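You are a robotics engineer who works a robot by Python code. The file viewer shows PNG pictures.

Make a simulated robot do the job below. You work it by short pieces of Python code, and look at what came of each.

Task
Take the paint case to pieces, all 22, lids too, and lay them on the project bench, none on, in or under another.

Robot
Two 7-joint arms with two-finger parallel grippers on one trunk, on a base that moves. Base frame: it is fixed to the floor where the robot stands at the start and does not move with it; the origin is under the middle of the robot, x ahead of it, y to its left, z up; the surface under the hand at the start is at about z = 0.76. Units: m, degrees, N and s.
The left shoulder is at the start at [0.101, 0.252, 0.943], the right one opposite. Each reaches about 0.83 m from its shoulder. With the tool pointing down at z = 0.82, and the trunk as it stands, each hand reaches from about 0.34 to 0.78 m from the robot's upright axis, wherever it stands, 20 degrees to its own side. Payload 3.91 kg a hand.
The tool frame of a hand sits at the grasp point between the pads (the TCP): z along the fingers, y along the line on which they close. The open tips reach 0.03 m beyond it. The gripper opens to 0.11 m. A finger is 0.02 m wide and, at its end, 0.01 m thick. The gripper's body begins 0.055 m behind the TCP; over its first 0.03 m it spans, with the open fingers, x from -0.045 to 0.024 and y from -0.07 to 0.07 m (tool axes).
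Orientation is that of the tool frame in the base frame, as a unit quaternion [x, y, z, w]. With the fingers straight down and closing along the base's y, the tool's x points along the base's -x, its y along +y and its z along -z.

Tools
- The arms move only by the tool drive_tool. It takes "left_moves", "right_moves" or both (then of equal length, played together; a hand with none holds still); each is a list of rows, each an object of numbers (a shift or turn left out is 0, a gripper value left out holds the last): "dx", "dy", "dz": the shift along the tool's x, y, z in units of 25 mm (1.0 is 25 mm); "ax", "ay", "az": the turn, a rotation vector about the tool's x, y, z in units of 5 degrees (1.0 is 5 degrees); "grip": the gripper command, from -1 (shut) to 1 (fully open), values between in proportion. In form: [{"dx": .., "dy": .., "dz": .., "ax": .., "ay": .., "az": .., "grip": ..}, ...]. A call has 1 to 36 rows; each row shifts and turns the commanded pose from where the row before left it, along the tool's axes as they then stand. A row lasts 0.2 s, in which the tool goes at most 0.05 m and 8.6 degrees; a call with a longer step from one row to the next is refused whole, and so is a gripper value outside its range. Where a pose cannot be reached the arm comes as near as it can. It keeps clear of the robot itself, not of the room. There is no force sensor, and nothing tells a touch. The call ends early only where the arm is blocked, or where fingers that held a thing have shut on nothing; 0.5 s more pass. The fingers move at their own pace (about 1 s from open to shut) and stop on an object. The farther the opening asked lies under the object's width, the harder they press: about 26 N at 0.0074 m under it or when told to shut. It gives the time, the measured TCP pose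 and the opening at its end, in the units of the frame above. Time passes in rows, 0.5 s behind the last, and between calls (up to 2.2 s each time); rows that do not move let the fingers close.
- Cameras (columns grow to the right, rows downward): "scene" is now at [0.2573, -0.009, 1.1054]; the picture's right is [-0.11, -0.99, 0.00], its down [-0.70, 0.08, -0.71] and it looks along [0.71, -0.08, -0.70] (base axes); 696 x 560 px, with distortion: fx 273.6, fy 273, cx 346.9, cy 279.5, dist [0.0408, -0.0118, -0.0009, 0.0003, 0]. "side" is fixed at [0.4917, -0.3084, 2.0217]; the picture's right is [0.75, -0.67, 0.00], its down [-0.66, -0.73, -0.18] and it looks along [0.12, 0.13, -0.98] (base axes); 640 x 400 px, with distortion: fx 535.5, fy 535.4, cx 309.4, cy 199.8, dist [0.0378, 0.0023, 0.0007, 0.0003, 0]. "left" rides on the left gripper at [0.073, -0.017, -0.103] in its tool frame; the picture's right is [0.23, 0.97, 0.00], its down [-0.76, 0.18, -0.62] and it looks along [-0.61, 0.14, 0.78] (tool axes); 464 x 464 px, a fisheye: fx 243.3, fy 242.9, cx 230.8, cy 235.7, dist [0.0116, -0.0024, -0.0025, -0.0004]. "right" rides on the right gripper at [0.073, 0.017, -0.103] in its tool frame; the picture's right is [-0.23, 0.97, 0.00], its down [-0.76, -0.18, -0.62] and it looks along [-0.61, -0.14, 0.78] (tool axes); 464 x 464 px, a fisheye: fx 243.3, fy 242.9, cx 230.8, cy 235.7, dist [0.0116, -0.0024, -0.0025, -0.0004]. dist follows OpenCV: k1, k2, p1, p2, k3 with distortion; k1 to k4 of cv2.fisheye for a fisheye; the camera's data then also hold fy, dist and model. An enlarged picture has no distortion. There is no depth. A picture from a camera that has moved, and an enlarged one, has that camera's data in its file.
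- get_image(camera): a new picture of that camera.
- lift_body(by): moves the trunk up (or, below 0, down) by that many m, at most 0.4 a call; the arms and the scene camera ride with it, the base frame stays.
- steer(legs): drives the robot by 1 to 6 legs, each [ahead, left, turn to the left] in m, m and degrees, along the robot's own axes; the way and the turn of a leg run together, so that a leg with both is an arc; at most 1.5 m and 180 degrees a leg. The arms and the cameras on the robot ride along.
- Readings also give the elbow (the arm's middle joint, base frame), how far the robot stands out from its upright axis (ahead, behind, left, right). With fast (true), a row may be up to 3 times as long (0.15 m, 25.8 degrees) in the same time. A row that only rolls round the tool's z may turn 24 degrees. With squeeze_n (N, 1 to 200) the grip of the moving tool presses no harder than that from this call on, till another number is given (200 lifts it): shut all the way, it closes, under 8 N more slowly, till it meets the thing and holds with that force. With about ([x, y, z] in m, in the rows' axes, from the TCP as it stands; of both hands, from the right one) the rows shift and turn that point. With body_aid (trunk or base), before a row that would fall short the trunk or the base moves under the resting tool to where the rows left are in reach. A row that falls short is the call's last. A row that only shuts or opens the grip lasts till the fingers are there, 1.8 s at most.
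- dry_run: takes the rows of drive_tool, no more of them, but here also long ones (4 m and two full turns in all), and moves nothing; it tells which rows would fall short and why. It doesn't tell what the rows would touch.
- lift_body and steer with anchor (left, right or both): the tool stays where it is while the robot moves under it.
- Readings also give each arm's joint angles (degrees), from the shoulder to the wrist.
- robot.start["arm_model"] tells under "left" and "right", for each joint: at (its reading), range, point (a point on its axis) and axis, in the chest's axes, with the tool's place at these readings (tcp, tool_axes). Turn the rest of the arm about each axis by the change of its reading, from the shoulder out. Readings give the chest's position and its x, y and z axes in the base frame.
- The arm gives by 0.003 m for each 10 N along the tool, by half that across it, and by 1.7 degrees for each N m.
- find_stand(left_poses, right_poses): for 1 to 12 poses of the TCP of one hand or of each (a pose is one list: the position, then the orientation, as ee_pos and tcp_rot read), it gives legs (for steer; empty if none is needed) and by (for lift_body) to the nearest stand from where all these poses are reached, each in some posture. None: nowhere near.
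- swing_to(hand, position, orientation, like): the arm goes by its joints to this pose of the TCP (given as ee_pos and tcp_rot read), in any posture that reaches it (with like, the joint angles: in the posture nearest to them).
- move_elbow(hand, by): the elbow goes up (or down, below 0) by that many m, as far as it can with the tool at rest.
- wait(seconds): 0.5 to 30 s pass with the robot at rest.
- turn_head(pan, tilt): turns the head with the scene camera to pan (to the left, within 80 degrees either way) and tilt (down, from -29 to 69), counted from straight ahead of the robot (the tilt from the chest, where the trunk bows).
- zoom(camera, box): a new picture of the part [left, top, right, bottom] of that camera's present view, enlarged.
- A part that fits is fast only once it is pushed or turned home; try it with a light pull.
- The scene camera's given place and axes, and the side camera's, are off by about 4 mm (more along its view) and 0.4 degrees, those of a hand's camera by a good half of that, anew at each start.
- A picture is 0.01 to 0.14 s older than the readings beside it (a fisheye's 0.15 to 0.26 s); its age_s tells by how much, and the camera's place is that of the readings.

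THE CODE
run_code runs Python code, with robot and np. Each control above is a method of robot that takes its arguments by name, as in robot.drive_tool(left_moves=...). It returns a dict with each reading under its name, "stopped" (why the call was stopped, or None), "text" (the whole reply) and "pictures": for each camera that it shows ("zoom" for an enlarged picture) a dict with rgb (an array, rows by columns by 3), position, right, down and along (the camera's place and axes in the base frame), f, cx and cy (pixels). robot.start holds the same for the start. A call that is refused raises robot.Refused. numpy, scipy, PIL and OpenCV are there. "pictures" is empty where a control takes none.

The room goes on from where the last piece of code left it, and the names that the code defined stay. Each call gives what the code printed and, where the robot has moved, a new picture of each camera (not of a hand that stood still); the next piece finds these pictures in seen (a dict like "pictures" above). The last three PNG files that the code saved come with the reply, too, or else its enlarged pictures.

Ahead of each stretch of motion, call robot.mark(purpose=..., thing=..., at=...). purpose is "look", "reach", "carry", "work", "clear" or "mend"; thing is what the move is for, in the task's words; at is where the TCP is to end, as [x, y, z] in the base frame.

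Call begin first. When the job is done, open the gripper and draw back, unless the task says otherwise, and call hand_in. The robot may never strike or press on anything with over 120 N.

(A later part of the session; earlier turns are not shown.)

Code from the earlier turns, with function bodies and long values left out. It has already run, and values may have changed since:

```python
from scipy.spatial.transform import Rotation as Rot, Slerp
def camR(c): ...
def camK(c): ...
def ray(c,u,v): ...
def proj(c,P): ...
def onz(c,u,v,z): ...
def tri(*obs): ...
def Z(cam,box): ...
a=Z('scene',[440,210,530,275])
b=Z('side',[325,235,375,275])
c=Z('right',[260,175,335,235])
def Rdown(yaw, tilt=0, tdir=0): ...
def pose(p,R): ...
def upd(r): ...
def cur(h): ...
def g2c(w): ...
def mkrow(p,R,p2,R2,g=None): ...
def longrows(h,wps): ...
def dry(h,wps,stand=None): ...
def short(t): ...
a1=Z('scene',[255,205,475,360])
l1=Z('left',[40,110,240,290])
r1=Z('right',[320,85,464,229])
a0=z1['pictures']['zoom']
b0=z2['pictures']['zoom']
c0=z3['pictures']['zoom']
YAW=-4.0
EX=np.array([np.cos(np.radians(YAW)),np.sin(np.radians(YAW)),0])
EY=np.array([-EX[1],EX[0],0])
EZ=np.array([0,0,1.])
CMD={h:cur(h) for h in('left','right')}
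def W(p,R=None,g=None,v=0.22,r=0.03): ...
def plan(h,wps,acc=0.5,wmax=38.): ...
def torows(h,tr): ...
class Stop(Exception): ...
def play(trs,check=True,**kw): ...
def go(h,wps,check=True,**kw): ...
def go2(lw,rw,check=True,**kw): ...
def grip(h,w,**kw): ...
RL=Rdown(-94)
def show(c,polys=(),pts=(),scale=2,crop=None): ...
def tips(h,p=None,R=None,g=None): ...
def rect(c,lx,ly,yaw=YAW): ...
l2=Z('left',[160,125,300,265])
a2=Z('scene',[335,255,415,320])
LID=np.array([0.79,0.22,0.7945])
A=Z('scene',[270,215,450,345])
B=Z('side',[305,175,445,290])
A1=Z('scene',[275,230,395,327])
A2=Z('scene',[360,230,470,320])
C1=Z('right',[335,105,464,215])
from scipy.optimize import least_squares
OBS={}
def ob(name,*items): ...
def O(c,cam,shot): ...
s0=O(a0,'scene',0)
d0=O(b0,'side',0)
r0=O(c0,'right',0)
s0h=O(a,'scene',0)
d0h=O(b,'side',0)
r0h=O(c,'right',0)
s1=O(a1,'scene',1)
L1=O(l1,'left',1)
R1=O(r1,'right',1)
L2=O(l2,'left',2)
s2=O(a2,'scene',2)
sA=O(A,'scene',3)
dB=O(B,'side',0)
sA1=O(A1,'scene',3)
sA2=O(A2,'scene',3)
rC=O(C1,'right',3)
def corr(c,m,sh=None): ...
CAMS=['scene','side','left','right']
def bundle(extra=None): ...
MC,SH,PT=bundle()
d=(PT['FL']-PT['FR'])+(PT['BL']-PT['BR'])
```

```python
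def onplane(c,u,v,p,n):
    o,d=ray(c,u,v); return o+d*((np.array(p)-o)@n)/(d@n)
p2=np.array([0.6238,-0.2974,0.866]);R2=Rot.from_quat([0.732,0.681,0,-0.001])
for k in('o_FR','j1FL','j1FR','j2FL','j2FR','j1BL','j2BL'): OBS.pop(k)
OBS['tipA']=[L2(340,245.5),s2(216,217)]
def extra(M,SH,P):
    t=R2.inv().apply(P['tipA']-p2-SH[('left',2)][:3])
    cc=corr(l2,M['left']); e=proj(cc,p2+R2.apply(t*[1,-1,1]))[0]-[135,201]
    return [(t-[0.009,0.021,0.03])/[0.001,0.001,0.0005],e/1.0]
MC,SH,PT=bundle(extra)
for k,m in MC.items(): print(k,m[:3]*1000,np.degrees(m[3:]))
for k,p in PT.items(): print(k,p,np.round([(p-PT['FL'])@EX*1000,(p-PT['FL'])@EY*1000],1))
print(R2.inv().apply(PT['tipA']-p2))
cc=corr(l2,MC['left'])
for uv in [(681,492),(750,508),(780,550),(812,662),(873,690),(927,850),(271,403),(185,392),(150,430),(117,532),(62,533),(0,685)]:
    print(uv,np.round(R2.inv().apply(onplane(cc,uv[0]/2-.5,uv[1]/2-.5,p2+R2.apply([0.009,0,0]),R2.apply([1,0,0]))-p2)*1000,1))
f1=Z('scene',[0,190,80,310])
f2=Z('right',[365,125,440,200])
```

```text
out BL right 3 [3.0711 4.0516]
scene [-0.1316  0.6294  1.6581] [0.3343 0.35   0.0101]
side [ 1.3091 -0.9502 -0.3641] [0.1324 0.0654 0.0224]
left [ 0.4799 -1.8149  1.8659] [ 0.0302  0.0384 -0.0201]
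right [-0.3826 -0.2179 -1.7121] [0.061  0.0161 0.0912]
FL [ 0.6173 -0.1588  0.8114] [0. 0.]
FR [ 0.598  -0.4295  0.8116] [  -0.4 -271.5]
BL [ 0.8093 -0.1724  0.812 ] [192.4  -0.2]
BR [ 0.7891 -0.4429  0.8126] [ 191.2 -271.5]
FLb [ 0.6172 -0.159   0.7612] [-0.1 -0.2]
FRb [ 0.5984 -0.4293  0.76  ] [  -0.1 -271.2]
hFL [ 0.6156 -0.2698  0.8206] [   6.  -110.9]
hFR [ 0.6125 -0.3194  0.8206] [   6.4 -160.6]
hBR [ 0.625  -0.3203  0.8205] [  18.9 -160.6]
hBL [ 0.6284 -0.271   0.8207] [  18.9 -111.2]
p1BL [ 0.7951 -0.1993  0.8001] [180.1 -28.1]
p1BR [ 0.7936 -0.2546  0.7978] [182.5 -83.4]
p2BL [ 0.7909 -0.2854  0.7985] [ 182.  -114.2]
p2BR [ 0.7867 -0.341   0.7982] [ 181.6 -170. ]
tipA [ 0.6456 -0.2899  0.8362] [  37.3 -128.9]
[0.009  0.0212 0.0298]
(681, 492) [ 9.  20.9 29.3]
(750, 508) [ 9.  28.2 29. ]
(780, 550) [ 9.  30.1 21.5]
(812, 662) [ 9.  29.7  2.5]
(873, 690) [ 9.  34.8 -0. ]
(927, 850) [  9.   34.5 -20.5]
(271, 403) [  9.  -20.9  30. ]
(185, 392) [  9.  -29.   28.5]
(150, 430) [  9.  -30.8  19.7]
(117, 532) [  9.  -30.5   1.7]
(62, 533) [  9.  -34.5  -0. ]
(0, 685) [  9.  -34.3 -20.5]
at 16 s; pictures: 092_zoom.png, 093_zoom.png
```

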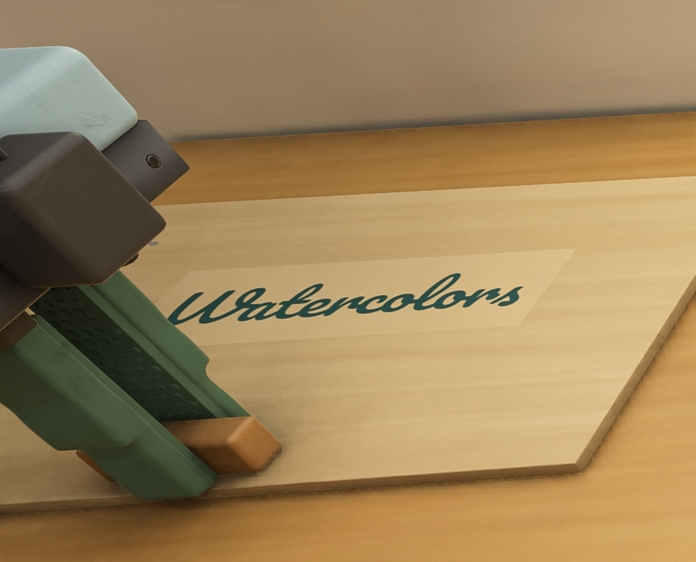

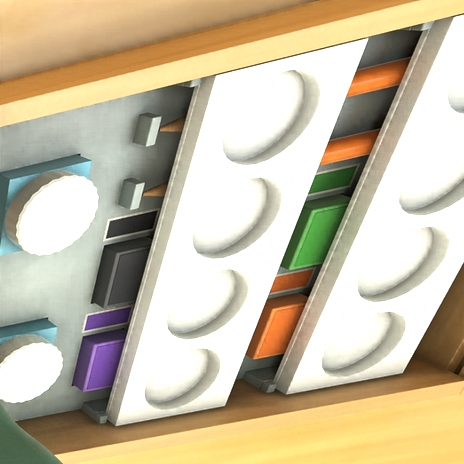

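```python
ZB=0.7605; O0=np.array([0.6173,-0.1588,0])
def BX(bx,by,z): return O0+EX*bx/1000+EY*by/1000+EZ*z
def tob(p): return np.round([(p-O0)@EX*1000,(p-O0)@EY*1000,p[2]*1000],1)
def ZC(cam,box): return corr(Z(cam,box),MC[cam])
cA1=corr(A1,MC['scene']);cA2=corr(A2,MC['scene']);cB=corr(B,MC['side']);cf2=corr(f2,MC['right'])
print('wall in',tob(onz(cA1,38,46,0.812)),tob(onz(cB,104,121,0.812)),tob(onz(cB,546,268,0.812)))
for uv in [(106,81),(90,510),(281,71),(321,490),(376,64),(442,480),(546,54),(664,460)]: print('pal',uv,tob(onz(cA1,*uv,0.7985)))
for uv in [(119,147),(169,214),(371,56),(198,250),(249,318),(400,93),(452,160)]: print('palS',uv,tob(onz(cB,*uv,0.7985)))
print('thick',tob(onplane(cf2,117,425,BX(0,-170,0),EY)),tob(onplane(cf2,105,412,BX(0,-170,0),EY)))
print('green',[tob(tri((cA1,*p),(cf2,*q))[0]) for p,q in [((345,307),(309,211)),((338,243),(285,270)),((331,197),(266,307)),((326,137),(254,359)),((608,176),(87,344)),((592,119),(83,391))]])
print('green',[tob(tri((cA1,*p),(cB,*q))[0]) for p,q in [((345,307),(268,162)),((338,243),(301,138)),((331,197),(326,117)),((326,137),(358,93)),((608,176),(408,218)),((592,119),(439,194))]])
P1=BX(96,-55.7,0.82)
for y in(-4,176): print(short(dry('left',[(LID+EZ*0.06,RL),(P1+EZ*0.06+EY*0.2,Rdown(-4 if y==-4 else -184)),(P1+EZ*0.06,Rdown(y)),(P1,Rdown(y)),(P1+EZ*0.06,Rdown(y)),([0.83,0.015,0.8],Rdown(y)),(BX(96,-142,0.88),Rdown(y)),(BX(96,-142,0.82),Rdown(y))])))
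```

```text
wall in [184.4  -8.8 812. ] [ 12.4  -9.2 812. ] [ 180.9 -262.9  812. ]
pal (106, 81) [182.2 -28.1 798.5]
pal (90, 510) [ 10.6 -28.3 798.5]
pal (281, 71) [181.4 -83.7 798.5]
pal (321, 490) [ 10.5 -84.1 798.5]
pal (376, 64) [ 181.8 -114.3  798.5]
pal (442, 480) [  10.3 -113.9  798.5]
pal (546, 54) [ 181.1 -169.8  798.5]
pal (664, 460) [  10.3 -169.6  798.5]
palS (119, 147) [ 10.9 -27.6 798.5]
palS (169, 214) [  9.5 -83.3 798.5]
palS (371, 56) [183.2 -82.8 798.5]
palS (198, 250) [   9.9 -113.9  798.5]
palS (249, 318) [   8.6 -169.5  798.5]
palS (400, 93) [ 182.6 -114.3  798.5]
palS (452, 160) [ 181.1 -170.7  798.5]
thick [ 180. -170.  802.] [ 178.3 -170.   790.2]
green [array([ 85.6, -96. , 785.3]), array([114.5, -96. , 784.3]), array([135.7, -95.9, 782.8]), array([163.2, -95.9, 786.2]), array([ 137.1, -183.1,  781.8]), array([ 163.6, -182.4,  785.2])]
green [array([ 85.3, -95.9, 785.8]), array([113.4, -96.4, 784.6]), array([136.1, -95.8, 783.1]), array([163.4, -96.3, 784.7]), array([ 136.3, -182.8,  783.1]), array([ 162.8, -182.9,  784.9])]
every row is in reach
every row is in reach
at 16 s; pictures: scene, side
```

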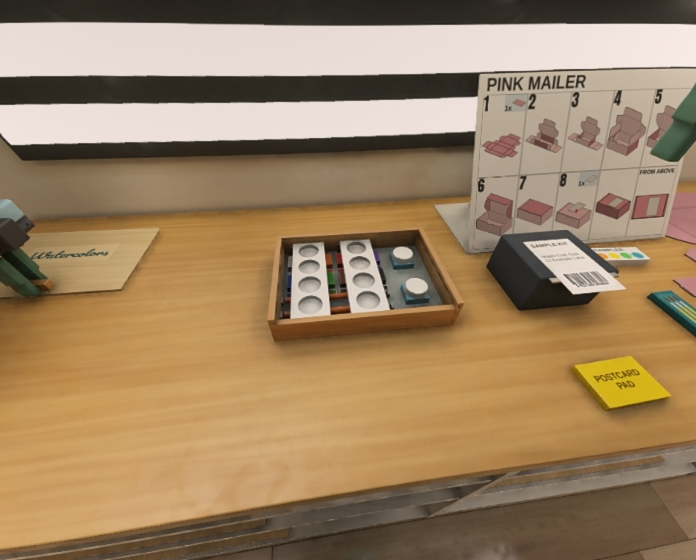

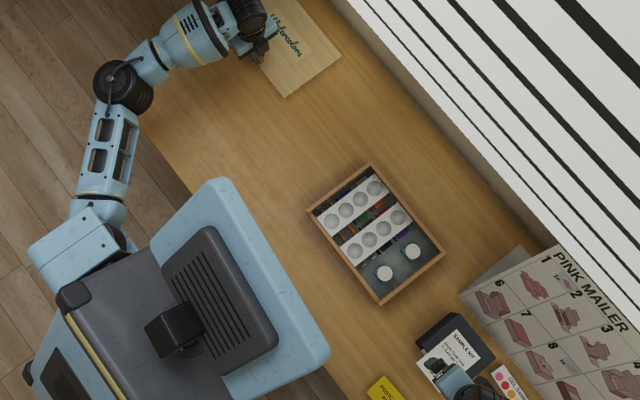

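```python
RP=Rdown(YAW)
robot.mark(purpose='clear',thing='sliding lid of the paint case',at=(LID+EZ*0.06).tolist())
grip('left',0.04)
P1=BX(96,-55.9,0.820)
robot.mark(purpose='reach',thing='left palette of the paint case',at=P1.tolist())
r=go('left',[W(LID+EZ*0.07,g=0.065,v=0.15,r=0.03),W(P1+EZ*0.06,RP,r=0.015),W(P1+EZ*0.028,v=0.1)])
l6=ZC('left',[120,90,340,310]); show(l6,tips('left')+[rect(BX(96,-55.9,0.799),0.172,0.056),rect(BX(96,-135.75,0.812),0.174,0.2535)])
a6=ZC('scene',[260,220,370,320]); show(a6,tips('left')+[rect(BX(96,-55.9,0.799),0.172,0.056)],scale=1)
```

```text
left t 16.3 rows 1 pos [0.7893 0.2188 0.7948] err mm [-0.7 -1.2  0.3] deg [-0.2 -0.1 -0.2] gap 0.0403
left t 20.3 rows 18 pos [ 0.7094 -0.2213  0.8489] err mm [ 0.2 -0.   0.9] deg [-0.3  0.1  0.1] gap 0.065
at 20 s; pictures: scene, left, side, v005.png, v006.png
```

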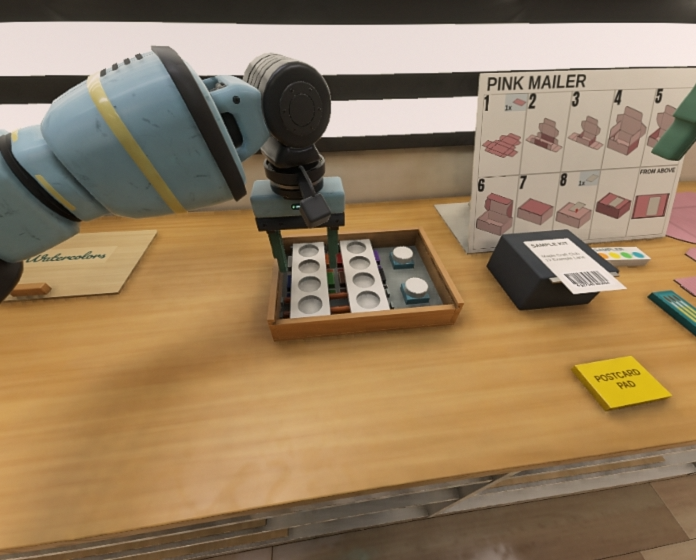

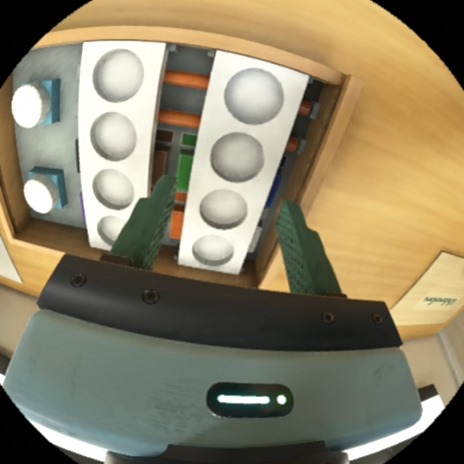

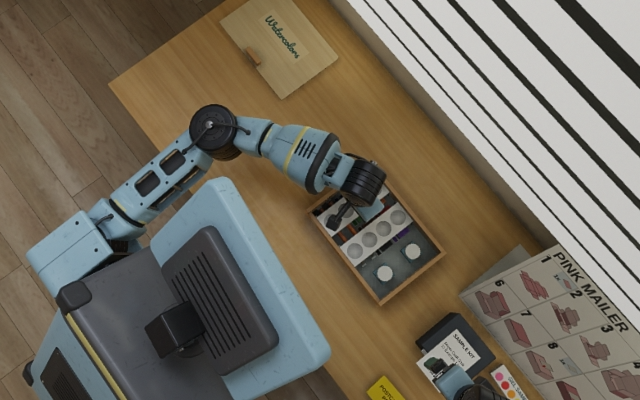

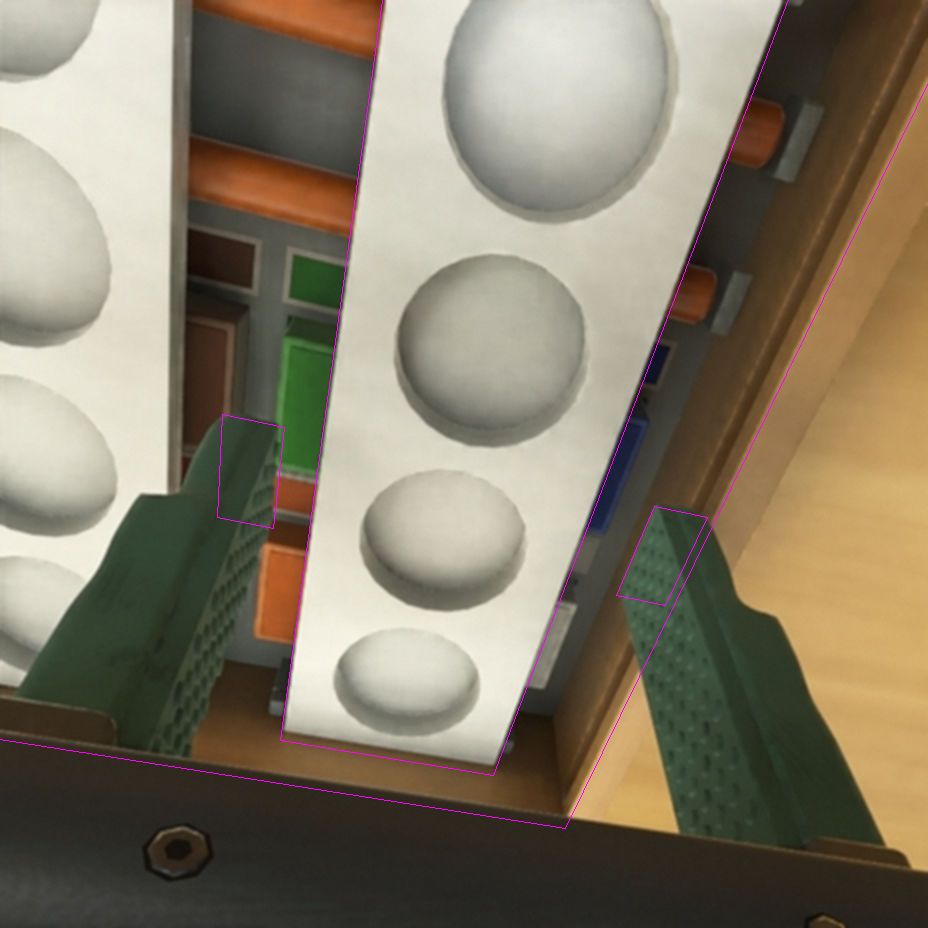

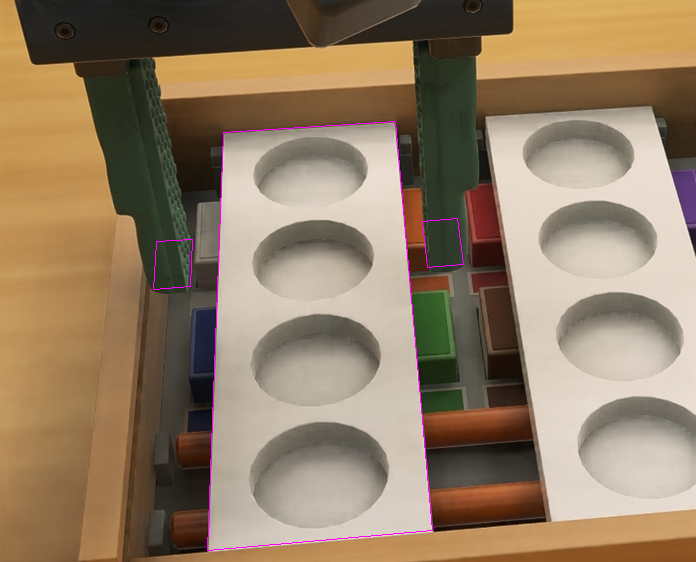

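```python
go('left',[W(P1,v=0.07)])
r=grip('left',0.0)
l7=ZC('left',[120,90,340,310])
assert 0.05<r['left_finger_gap']<0.06
D1=np.array([0.83,0.015,0.7925])
robot.mark(purpose='carry',thing='left palette of the paint case',at=D1.tolist())
r=go('left',[W(P1+EZ*0.055,v=0.08,r=0.02),W(D1+EZ*0.07,r=0.03),W(D1+EZ*0.012,v=0.12,r=0),W(D1,v=0.04)])
l8=ZC('left',[120,90,340,310]); a8=ZC('scene',[110,200,250,320])
```

```text
left t 21.3 rows 3 pos [ 0.7093 -0.2229  0.8204] err mm [ 0.1 -1.6  0.4] deg [-0.3  0.1  0.1] gap 0.065
left t 22.3 rows 1 pos [ 0.7092 -0.2225  0.8205] err mm [ 0.  -1.2  0.5] deg [-0.2  0.1  0.1] gap 0.0552
left t 25.9 rows 15 pos [0.8321 0.0148 0.792 ] err mm [ 2.1 -0.2 -0.5] deg [-0.2  0.1  0.1] gap 0.0552
at 26 s; pictures: scene, left, side, 106_zoom.png, 109_zoom.png, 110_zoom.png
```

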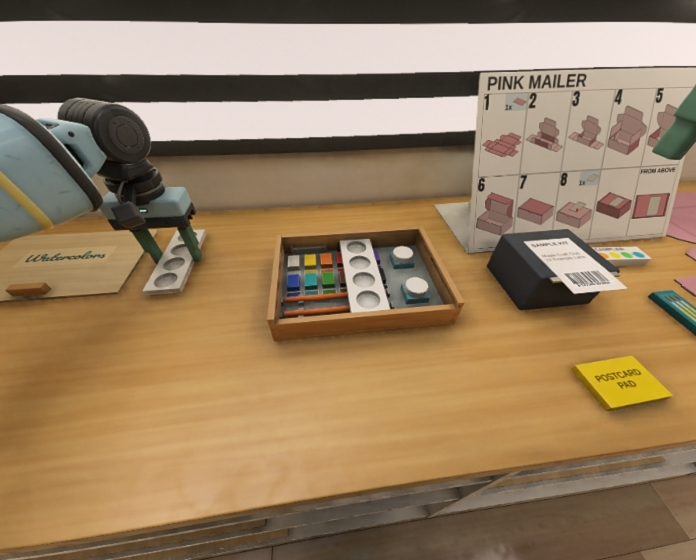

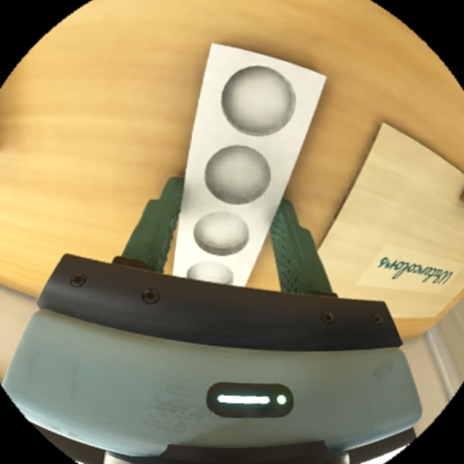

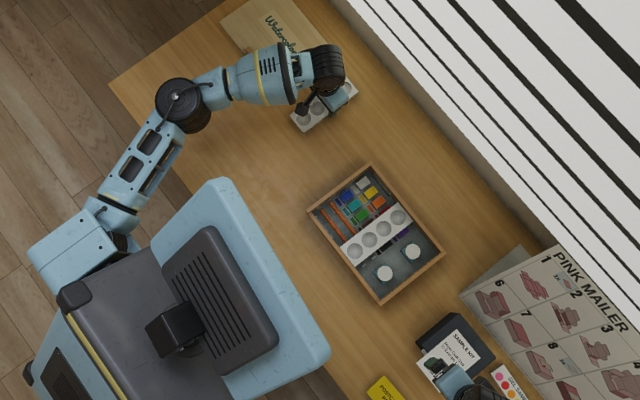

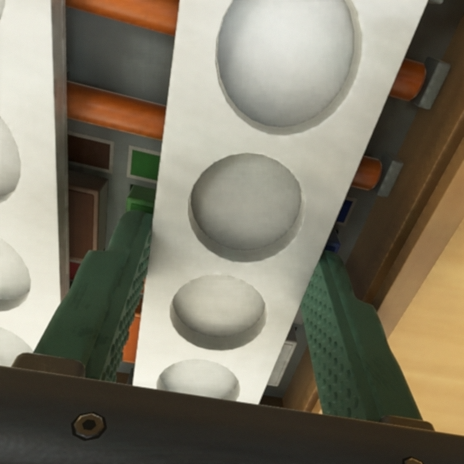

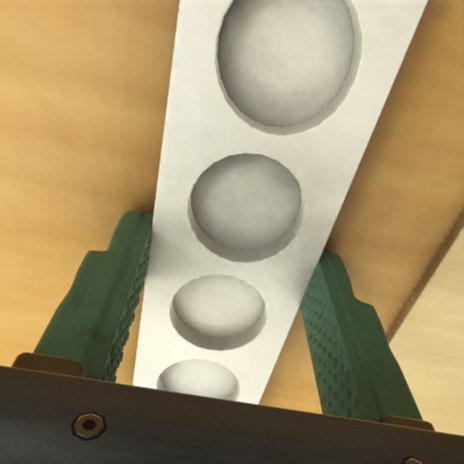

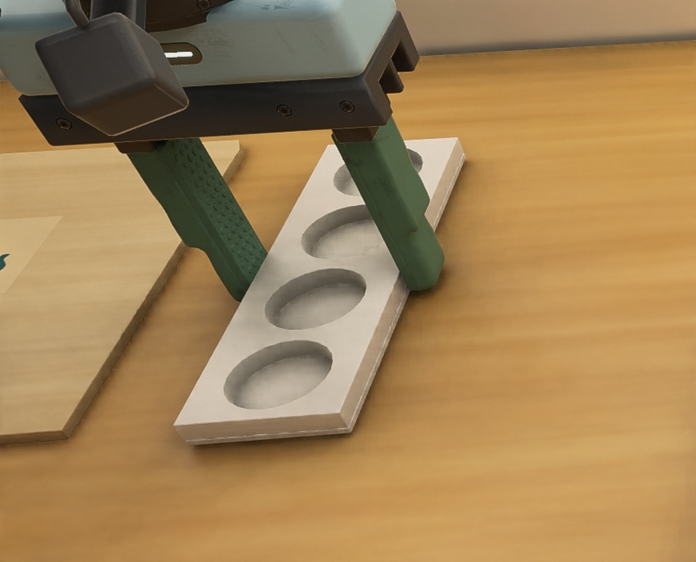

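```python
robot.mark(purpose='clear',thing='left palette of the paint case',at=(D1+EZ*0.06).tolist())
grip('left',0.07)
a9=ZC('scene',[110,200,250,320])
P2=BX(96,-141.5,0.820)
robot.mark(purpose='reach',thing='right palette of the paint case',at=P2.tolist())
r=go('left',[W(D1+EZ*0.075,v=0.15,r=0.03),W(P2+EZ*0.06,r=0.025),W(P2,v=0.08)])
l6=ZC('left',[120,90,340,310]); show(l6,tips('left')+[rect(BX(96,-142,0.799),0.172,0.056)],scale=1)
show(a9,scale=1)
```

```text
left t 26.5 rows 1 pos [0.8322 0.0149 0.7919] err mm [ 2.2 -0.1 -0.6] deg [-0.2  0.1  0.1] gap 0.0701
left t 30.1 rows 16 pos [ 0.7045 -0.3087  0.82  ] err mm [ 1.3 -2.   0. ] deg [-0.2  0.1  0.1] gap 0.0701
at 30 s; pictures: scene, left, side, v007.png, v008.png
```

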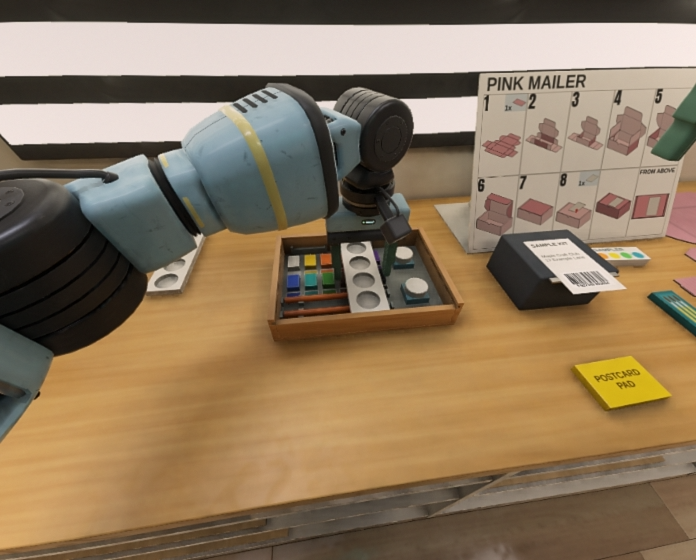

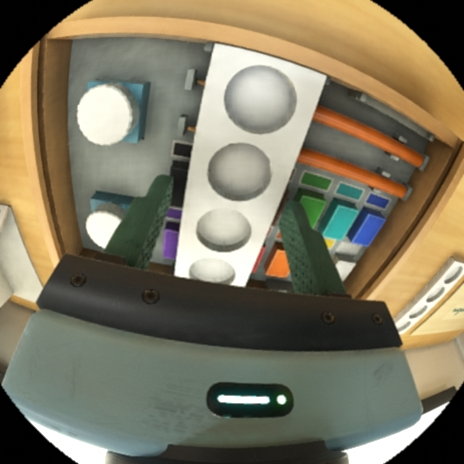

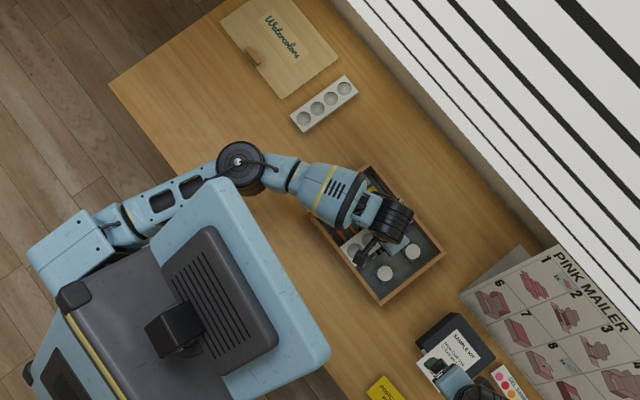

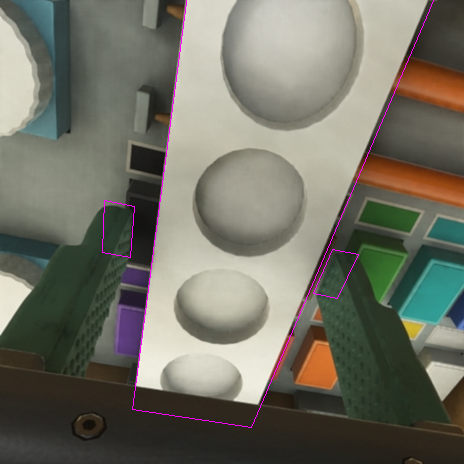

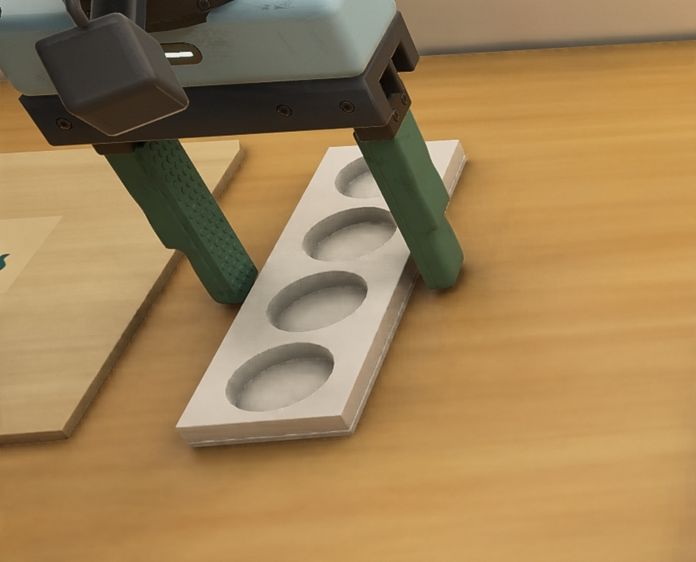

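```python
r=grip('left',0.0)
assert 0.05<r['left_finger_gap']<0.06
D2=D1-EY*0.088; D2[2]=0.7913
robot.mark(purpose='carry',thing='right palette of the paint case',at=D2.tolist())
r=go('left',[W(P2+EZ*0.055,v=0.08,r=0.02),W(D2+EZ*0.078,r=0.03),W(D2+EZ*0.012,v=0.12,r=0),W(D2,v=0.04)])
A=ZC('scene',[275,235,400,327]); B=ZC('side',[312,180,412,275]); C=ZC('right',[365,125,464,205])
```

```text
left t 31.1 rows 1 pos [ 0.7045 -0.3088  0.8201] err mm [ 1.3 -2.1  0.1] deg [-0.2  0.1  0.1] gap 0.0554
left t 34.5 rows 15 pos [ 0.8258 -0.0719  0.7919] err mm [1.9 0.9 0.6] deg [-0.2  0.1  0.2] gap 0.0554
at 35 s; pictures: scene, left, side, 121_zoom.png, 122_zoom.png, 123_zoom.png
```

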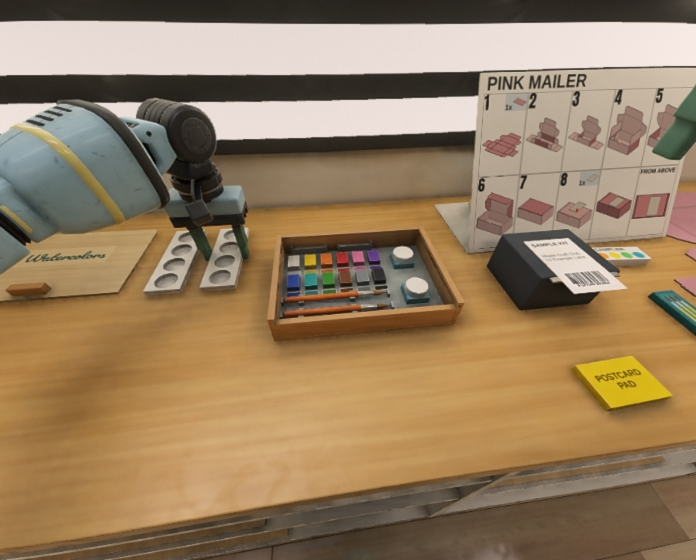

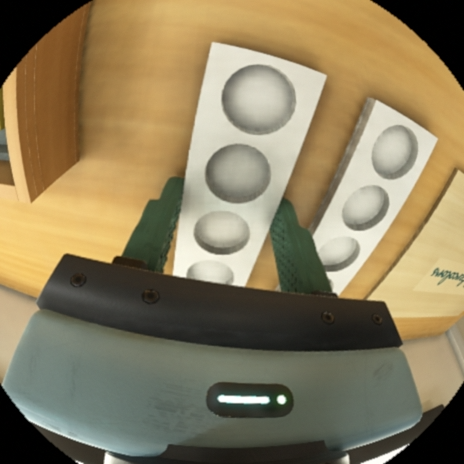

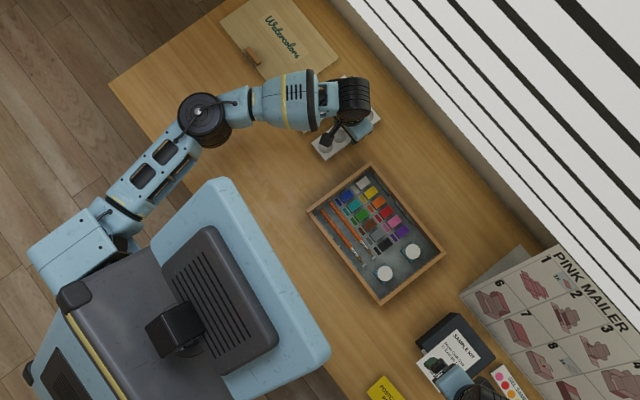

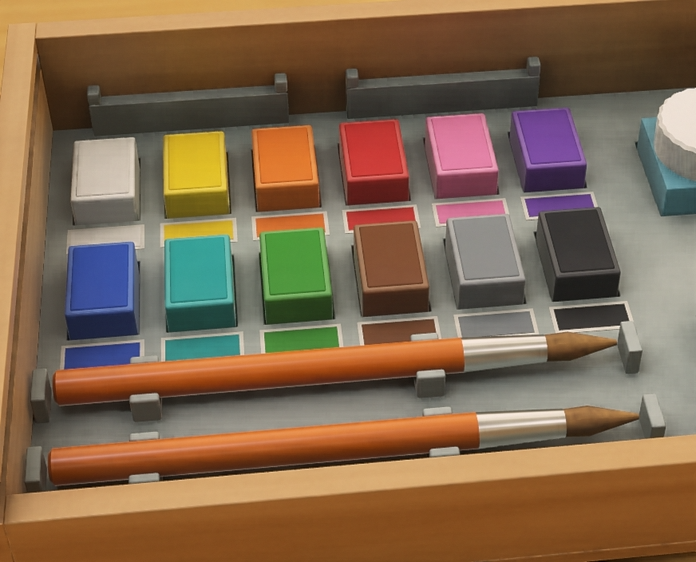

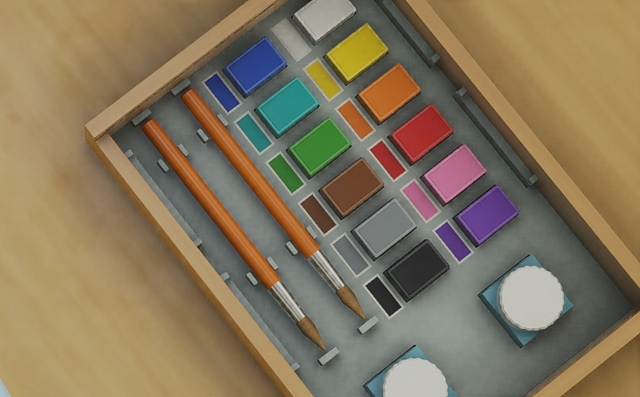

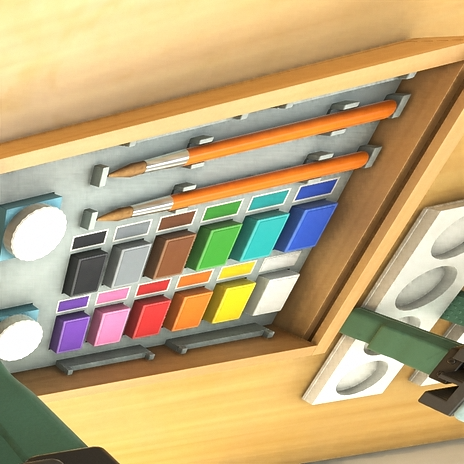

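```python
pans={'white':((104,166),(324,11),(277,292)),'yellow':((196,159),(358,51),(233,302)),'orange':((285,154),(391,91),(194,309)),'red':((375,148),(423,132),(153,318)),'pink':((463,141),(456,172),(113,326)),'purple':((549,136),(488,213),(73,335)),
'blue':((102,276),(257,66),(311,226)),'teal':((199,269),(289,105),(268,236)),'green':((296,262),(321,146),(221,245)),'brown':((392,255),(353,186),(176,255)),'grey':((486,247),(386,227),(133,265)),'black':((578,240),(419,268),(90,273))}
for k,(p,q,s) in pans.items():
    P,e=tri((A,*p),(B,*q),(C,*s)); print(k,tob(P),e,tob(onz(A,*p,0.7855)))
for k,(p,q,s) in {'b1tip':((640,415),(324,350),(106,176)),'b2tip':((618,341),(365,320),(96,220)),'b1end':((51,467),(146,121),(397,106)),'b2end':((56,387),(186,94),(368,157)),'b1fer':((478,429),(274,284),(188,157)),'b2fer':((463,354),(313,255),(173,204)),
 'label':((557,333),(382,318),(75,236)),'label2':((628,301),(404,303),(70,252)),'ledgeL':((352,70),(461,90),(151,354)),'ledgeR':((534,60),(534,182),(68,372)),'clip':((430,372),(290,247),(187,187)),'stop':((632,333),(368,324),(91,218))}.items():
    P,e=tri((A,*p),(B,*q),(C,*s)); print(k,tob(P),e)
print('ledge front',tob(onz(A,200,97,0.789)),tob(onz(A,200,127,0.775)),tob(onz(B,240,310,0.789)),tob(onz(B,268,325,0.789)))
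print('pan',[tob(onz(A,*p,0.7855)) for p in[(262,297),(332,293),(326,228),(261,231)]], tob(onplane(A,297,323,BX(84,0,0),EX)))
print('clips',[tob(onz(B,*p,0.783)) for p in[(164,165),(184,150),(252,278),(273,263),(202,135),(223,120),(291,247),(312,231)]])
print('brush w',[tob(onz(B,*p,0.783)) for p in[(204,207),(216,198),(243,178),(255,169)]])
J=ZC('scene',[380,235,445,315]); JB=ZC('side',[368,235,428,290]); JC=ZC('right',[340,125,400,200])
```

```text
white [148.6 -27.8 785.7] [0.0007, 0.001, 0.0013] [149.4 -28.4 785.5]
yellow [149.5 -57.2 785.4] [0.0005, 0.0008, 0.0009] [149.6 -57.7 785.5]
orange [148.9 -85.8 785.8] [0.0005, 0.0016, 0.0015] [148.9 -86.3 785.5]
red [ 148.9 -115.   786. ] [0.0007, 0.001, 0.0009] [ 148.7 -115.5  785.5]
pink [ 149.2 -143.8  785.9] [0.0006, 0.001, 0.0009] [ 149.1 -144.4  785.5]
purple [ 149.7 -172.7  785.1] [0.0005, 0.0002, 0.0004] [ 148.5 -172.8  785.5]
blue [ 99.  -28.7 785.7] [0.0003, 0.0011, 0.001] [ 98.8 -28.9 785.5]
teal [ 98.7 -57.1 786.7] [0.0011, 0.0014, 0.0012] [ 98.6 -57.5 785.5]
green [ 98.6 -86.1 786.1] [0.0006, 0.0013, 0.0011] [ 98.4 -86.4 785.5]
brown [  98.9 -114.8  785.7] [0.0008, 0.001, 0.0009] [  98.3 -115.4  785.5]
grey [  99.1 -143.7  786. ] [0.0008, 0.0009, 0.0008] [  98.6 -144.   785.5]
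black [  99.2 -172.4  785.2] [0.0002, 0.001, 0.0009] [  98.5 -172.4  785.5]
b1tip [  31.1 -176.1  782.3] [0.0003, 0.0006, 0.0006]
b2tip [  59.  -176.4  782.9] [0.0006, 0.0005, 0.0008]
b1end [ 30.1 -15.8 785.5] [0.002, 0.0013, 0.0013]
b2end [ 57.6 -16.8 786. ] [0.0014, 0.001, 0.0011]
b1fer [  30.4 -130.4  785.2] [0.0016, 0.0008, 0.0012]
b2fer [  58.1 -130.6  785.8] [0.0018, 0.0006, 0.0019]
label [  74.9 -173.7  764.7] [0.0109, 0.0099, 0.0022]
label2 [  82.5 -184.   775. ] [0.0016, 0.0012, 0.0005]
ledgeL [ 179.5 -110.6  793.2] [0.001, 0.0008, 0.0014]
ledgeR [ 179.9 -174.   793. ] [0.001, 0.001, 0.0005]
clip [  51.5 -120.6  783.2] [0.0006, 0.0007, 0.0005]
stop [  58.1 -180.   784.7] [0.0009, 0.0006, 0.0012]
ledge front [177.3 -59.9 789. ] [178.9 -58.7 775. ] [   7.1 -130.3  789. ] [  14.1 -146.2  789. ]
pan [array([ 84.8, -75.6, 785.5]), array([ 84.2, -96.1, 785.5]), array([112.4, -96.6, 785.5]), array([113.2, -76.7, 785.5])] [ 84.  -85.3 774.2]
clips [array([ 24.4, -40.8, 783. ]), array([ 38.4, -41. , 783. ]), array([  23.9, -120.4,  783. ]), array([  38.3, -121. ,  783. ]), array([ 51.6, -40.5, 783. ]), array([ 66.2, -41.1, 783. ]), array([  51.7, -120.2,  783. ]), array([  66.5, -120.4,  783. ])]
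brush w [array([ 27.4, -73.1, 783. ]), array([ 35.8, -73.2, 783. ]), array([ 54.7, -73.6, 783. ]), array([ 63.1, -73.8, 783. ])]
at 35 s; pictures: 125_zoom.png, 126_zoom.png, 127_zoom.png
```

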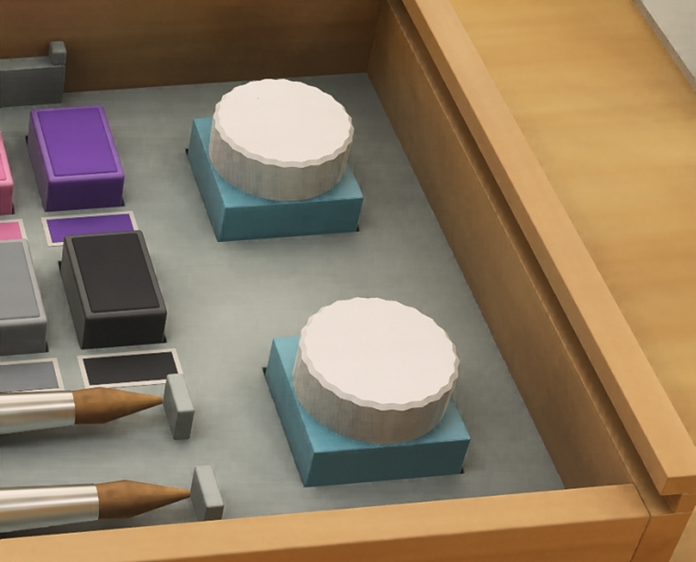

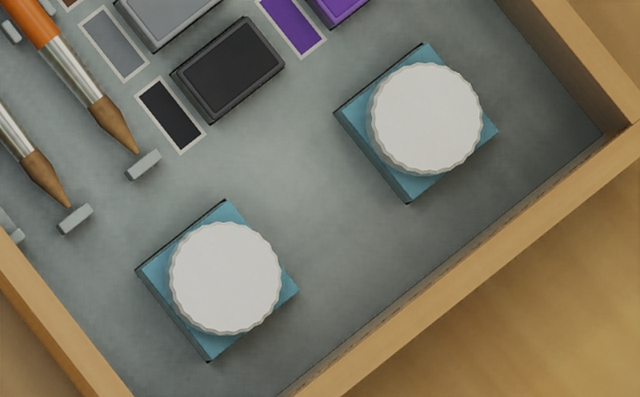

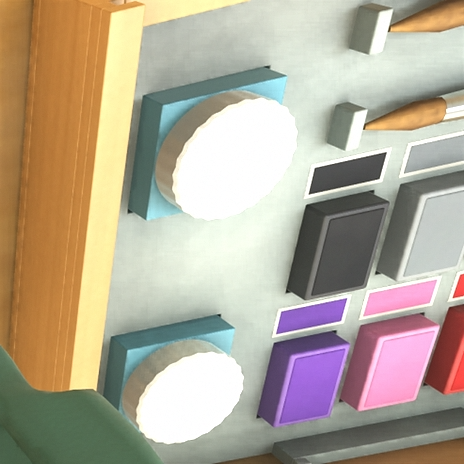

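```python
for k,(p,q,s) in {'cap1':((380,353),(226,277),(236,159)),'cap2':((283,123),(427,117),(189,397)),'j1FR':((469,438),(211,358),(161,105)),'j1FL':((311,452),(139,268),(286,75)),'j2FR':((363,198),(411,200),(125,349)),'j2FL':((225,207),(338,111),(234,328))}.items():
    P,e=tri((J,*p),(JB,*q),(JC,*s)); print(k,tob(P),e)
print('cap dia',tob(onz(J,300,353,0.799)),tob(onz(J,459,358,0.799)))
robot.mark(purpose='clear',thing='right palette of the paint case',at=(D2+EZ*0.06).tolist())
grip('left',0.07)
B2=BX(58.5,-90,0.808)
robot.mark(purpose='reach',thing='rear brush of the paint case',at=B2.tolist())
r=go('left',[W(D2+EZ*0.03,v=0.15,r=0),W(D2+EZ*0.075,g=0.017,v=0.15,r=0.03),W(B2+EZ*0.06,RL,r=0.015),W(B2,v=0.08)])
l6=ZC('left',[150,110,310,270]); show(l6,tips('left')+[rect(BX(58.7,-96,0.7825),0.009,0.16)],scale=1)
a6=ZC('scene',[290,260,380,330]); show(a6,tips('left'),scale=1)
```

```text
cap1 [  54.2 -222.6  797.7] [0.0008, 0.0005, 0.0006]
cap2 [ 136.5 -222.7  797.1] [0.0004, 0.0003, 0.0004]
j1FR [  36.8 -240.3  785.3] [0.0, 0.0003, 0.0003]
j1FL [  36.7 -204.4  785.3] [0.0001, 0.0003, 0.0003]
j2FR [ 118.7 -240.7  785.2] [0.0002, 0.0004, 0.0005]
j2FL [ 118.4 -204.8  786.1] [0.0002, 0.0006, 0.0008]
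cap dia [  54.  -204.3  799. ] [  48.5 -239.   799. ]
left t 35.1 rows 1 pos [ 0.8258 -0.072   0.7919] err mm [1.9 0.8 0.6] deg [-0.1  0.1  0.1] gap 0.0702
left t 39.6 rows 20 pos [ 0.6718 -0.2548  0.8084] err mm [ 2.4 -2.1  0.4] deg [-0.  -0.2  0. ] gap 0.0166
at 40 s; pictures: scene, left, side, v009.png, v010.png
```

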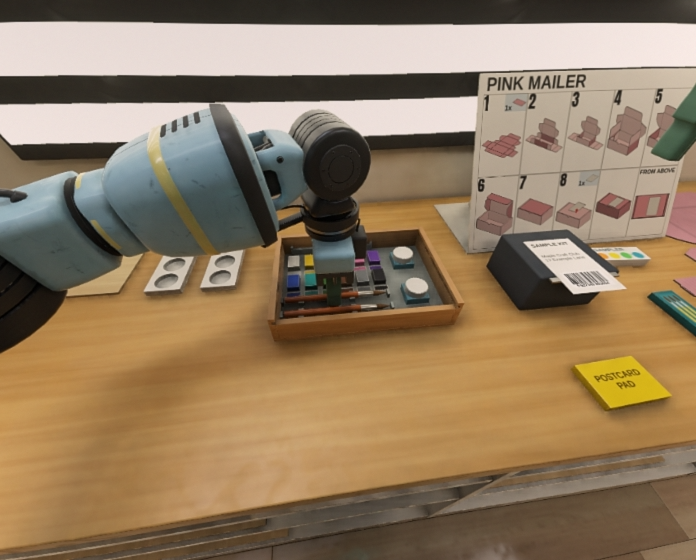

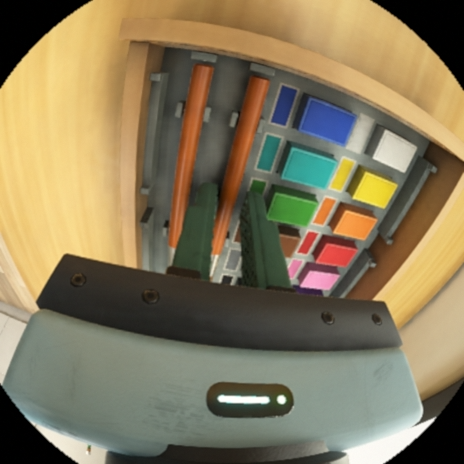

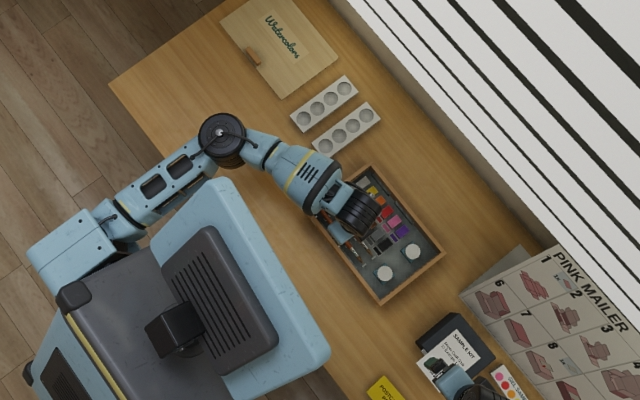

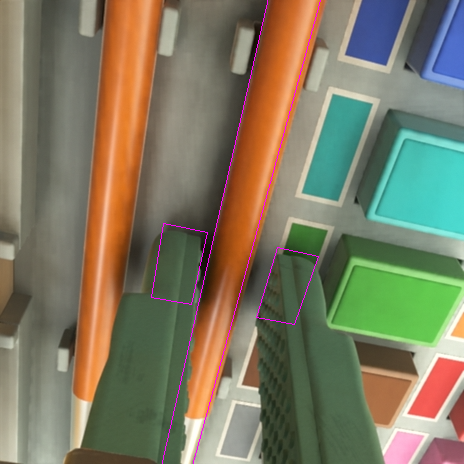

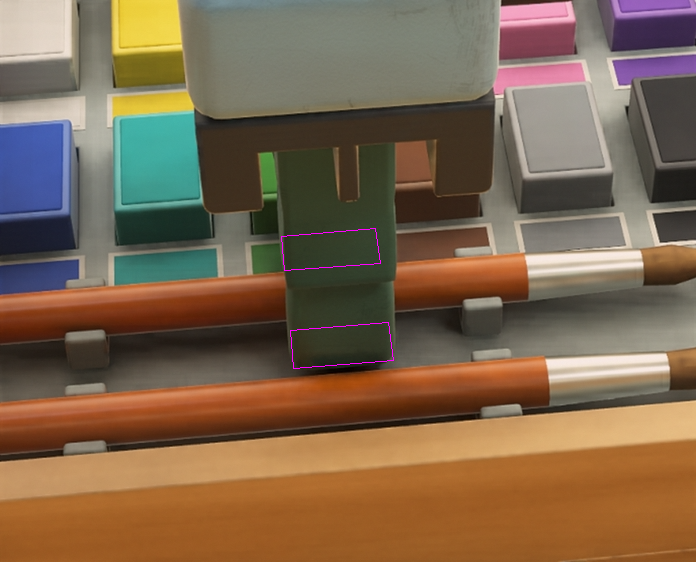

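```python
def off(h): return cur(h)[0]-CMD[h][0]
def close(h,shift=None,**kw):
    p,R=CMD[h]
    if shift is None or np.linalg.norm(shift)<0.0008: return grip(h,0.0,**kw)
    return play({h:[(p+shift,R,None),(p+shift,R,0.0)]},False,**kw)
r=close('left',-EX*0.002)
l7=ZC('left',[150,110,310,270])
assert 0.005<r['left_finger_gap']<0.011
DB2=BX(70,330,0.7908)
robot.mark(purpose='carry',thing='rear brush of the paint case',at=DB2.tolist())
p0=CMD['left'][0]
r=go('left',[W(p0+EZ*0.016,v=0.05)])
a6=ZC('scene',[260,225,470,350])
```

```text
left t 40.3 rows 2 pos [ 0.6694 -0.2537  0.8096] err mm [ 2.  -1.2  1.6] deg [-0.  -0.2  0. ] gap 0.0084
left t 41.2 rows 3 pos [ 0.6692 -0.2538  0.8254] err mm [ 1.8 -1.3  1.4] deg [-0.  -0.2  0. ] gap 0.0084
at 41 s; pictures: scene, left, side, 135_zoom.png, 138_zoom.png
```

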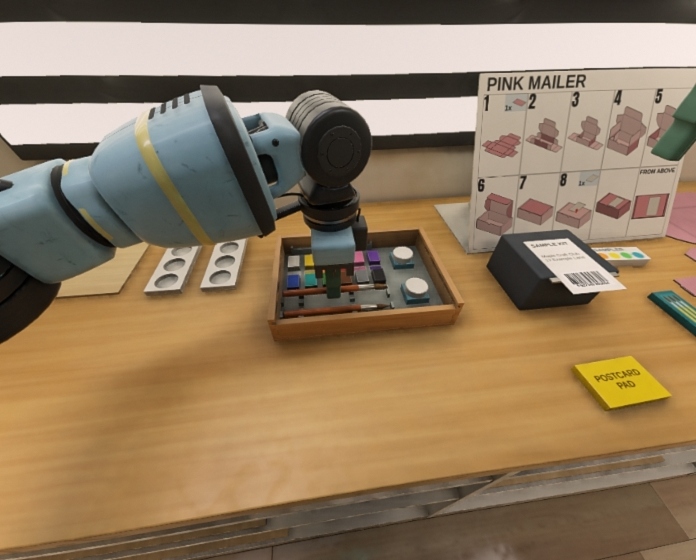

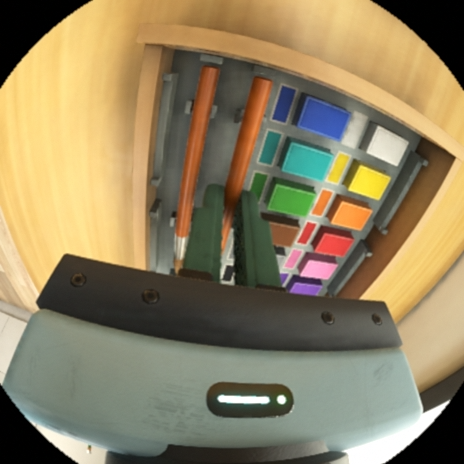

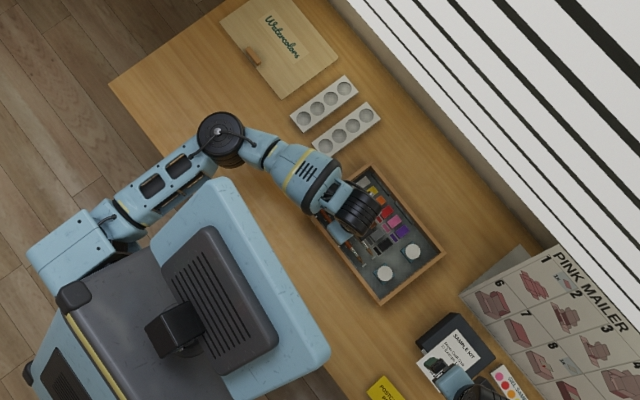

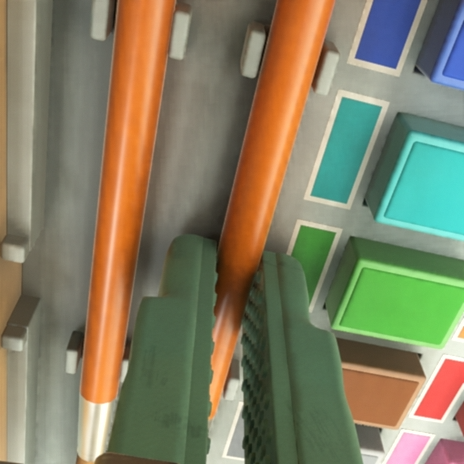

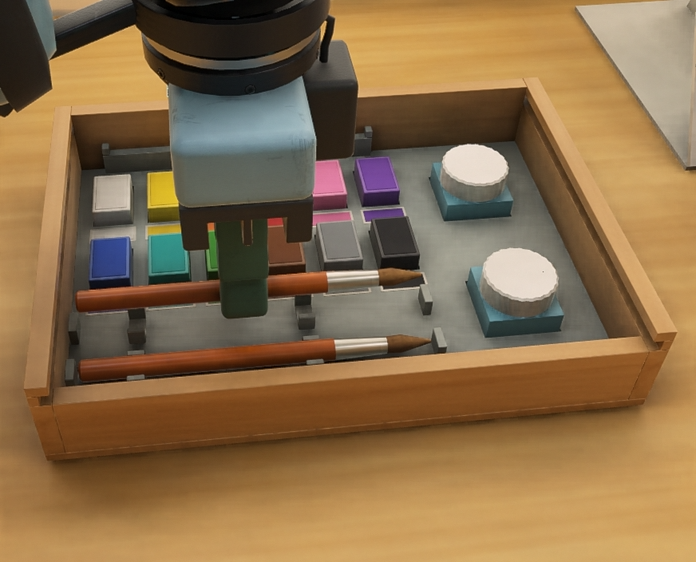

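```python
def sync(h,k=1.0): CMD[h]=(CMD[h][0]+k*off(h),CMD[h][1])
sync('left',0.7)
DB2=BX(70,330,0.7913)
p0=CMD['left'][0].copy(); p0[2]=0.875
r=go('left',[W(p0,v=0.15,r=0.02),W(DB2+EZ*0.07,r=0.04),W(DB2+EZ*0.01,v=0.12,r=0),W(DB2,v=0.04)])
l8=ZC('left',[150,70,330,250]); uv=proj(corr(r['pictures']['scene'],MC['scene']),DB2-EZ*0.025)[0] if 'scene' in r['pictures'] else None; print(uv, r['pictures'].keys())
a8=ZC('scene',[0,290,170,380])
```

```text
left t 44.9 rows 16 pos [0.7096 0.1642 0.7901] err mm [-0.5 -1.3 -1.2] deg [-0.2  0.   0. ] gap 0.0084
None dict_keys([])
at 45 s; pictures: scene, left, side, 142_zoom.png, 143_zoom.png
```

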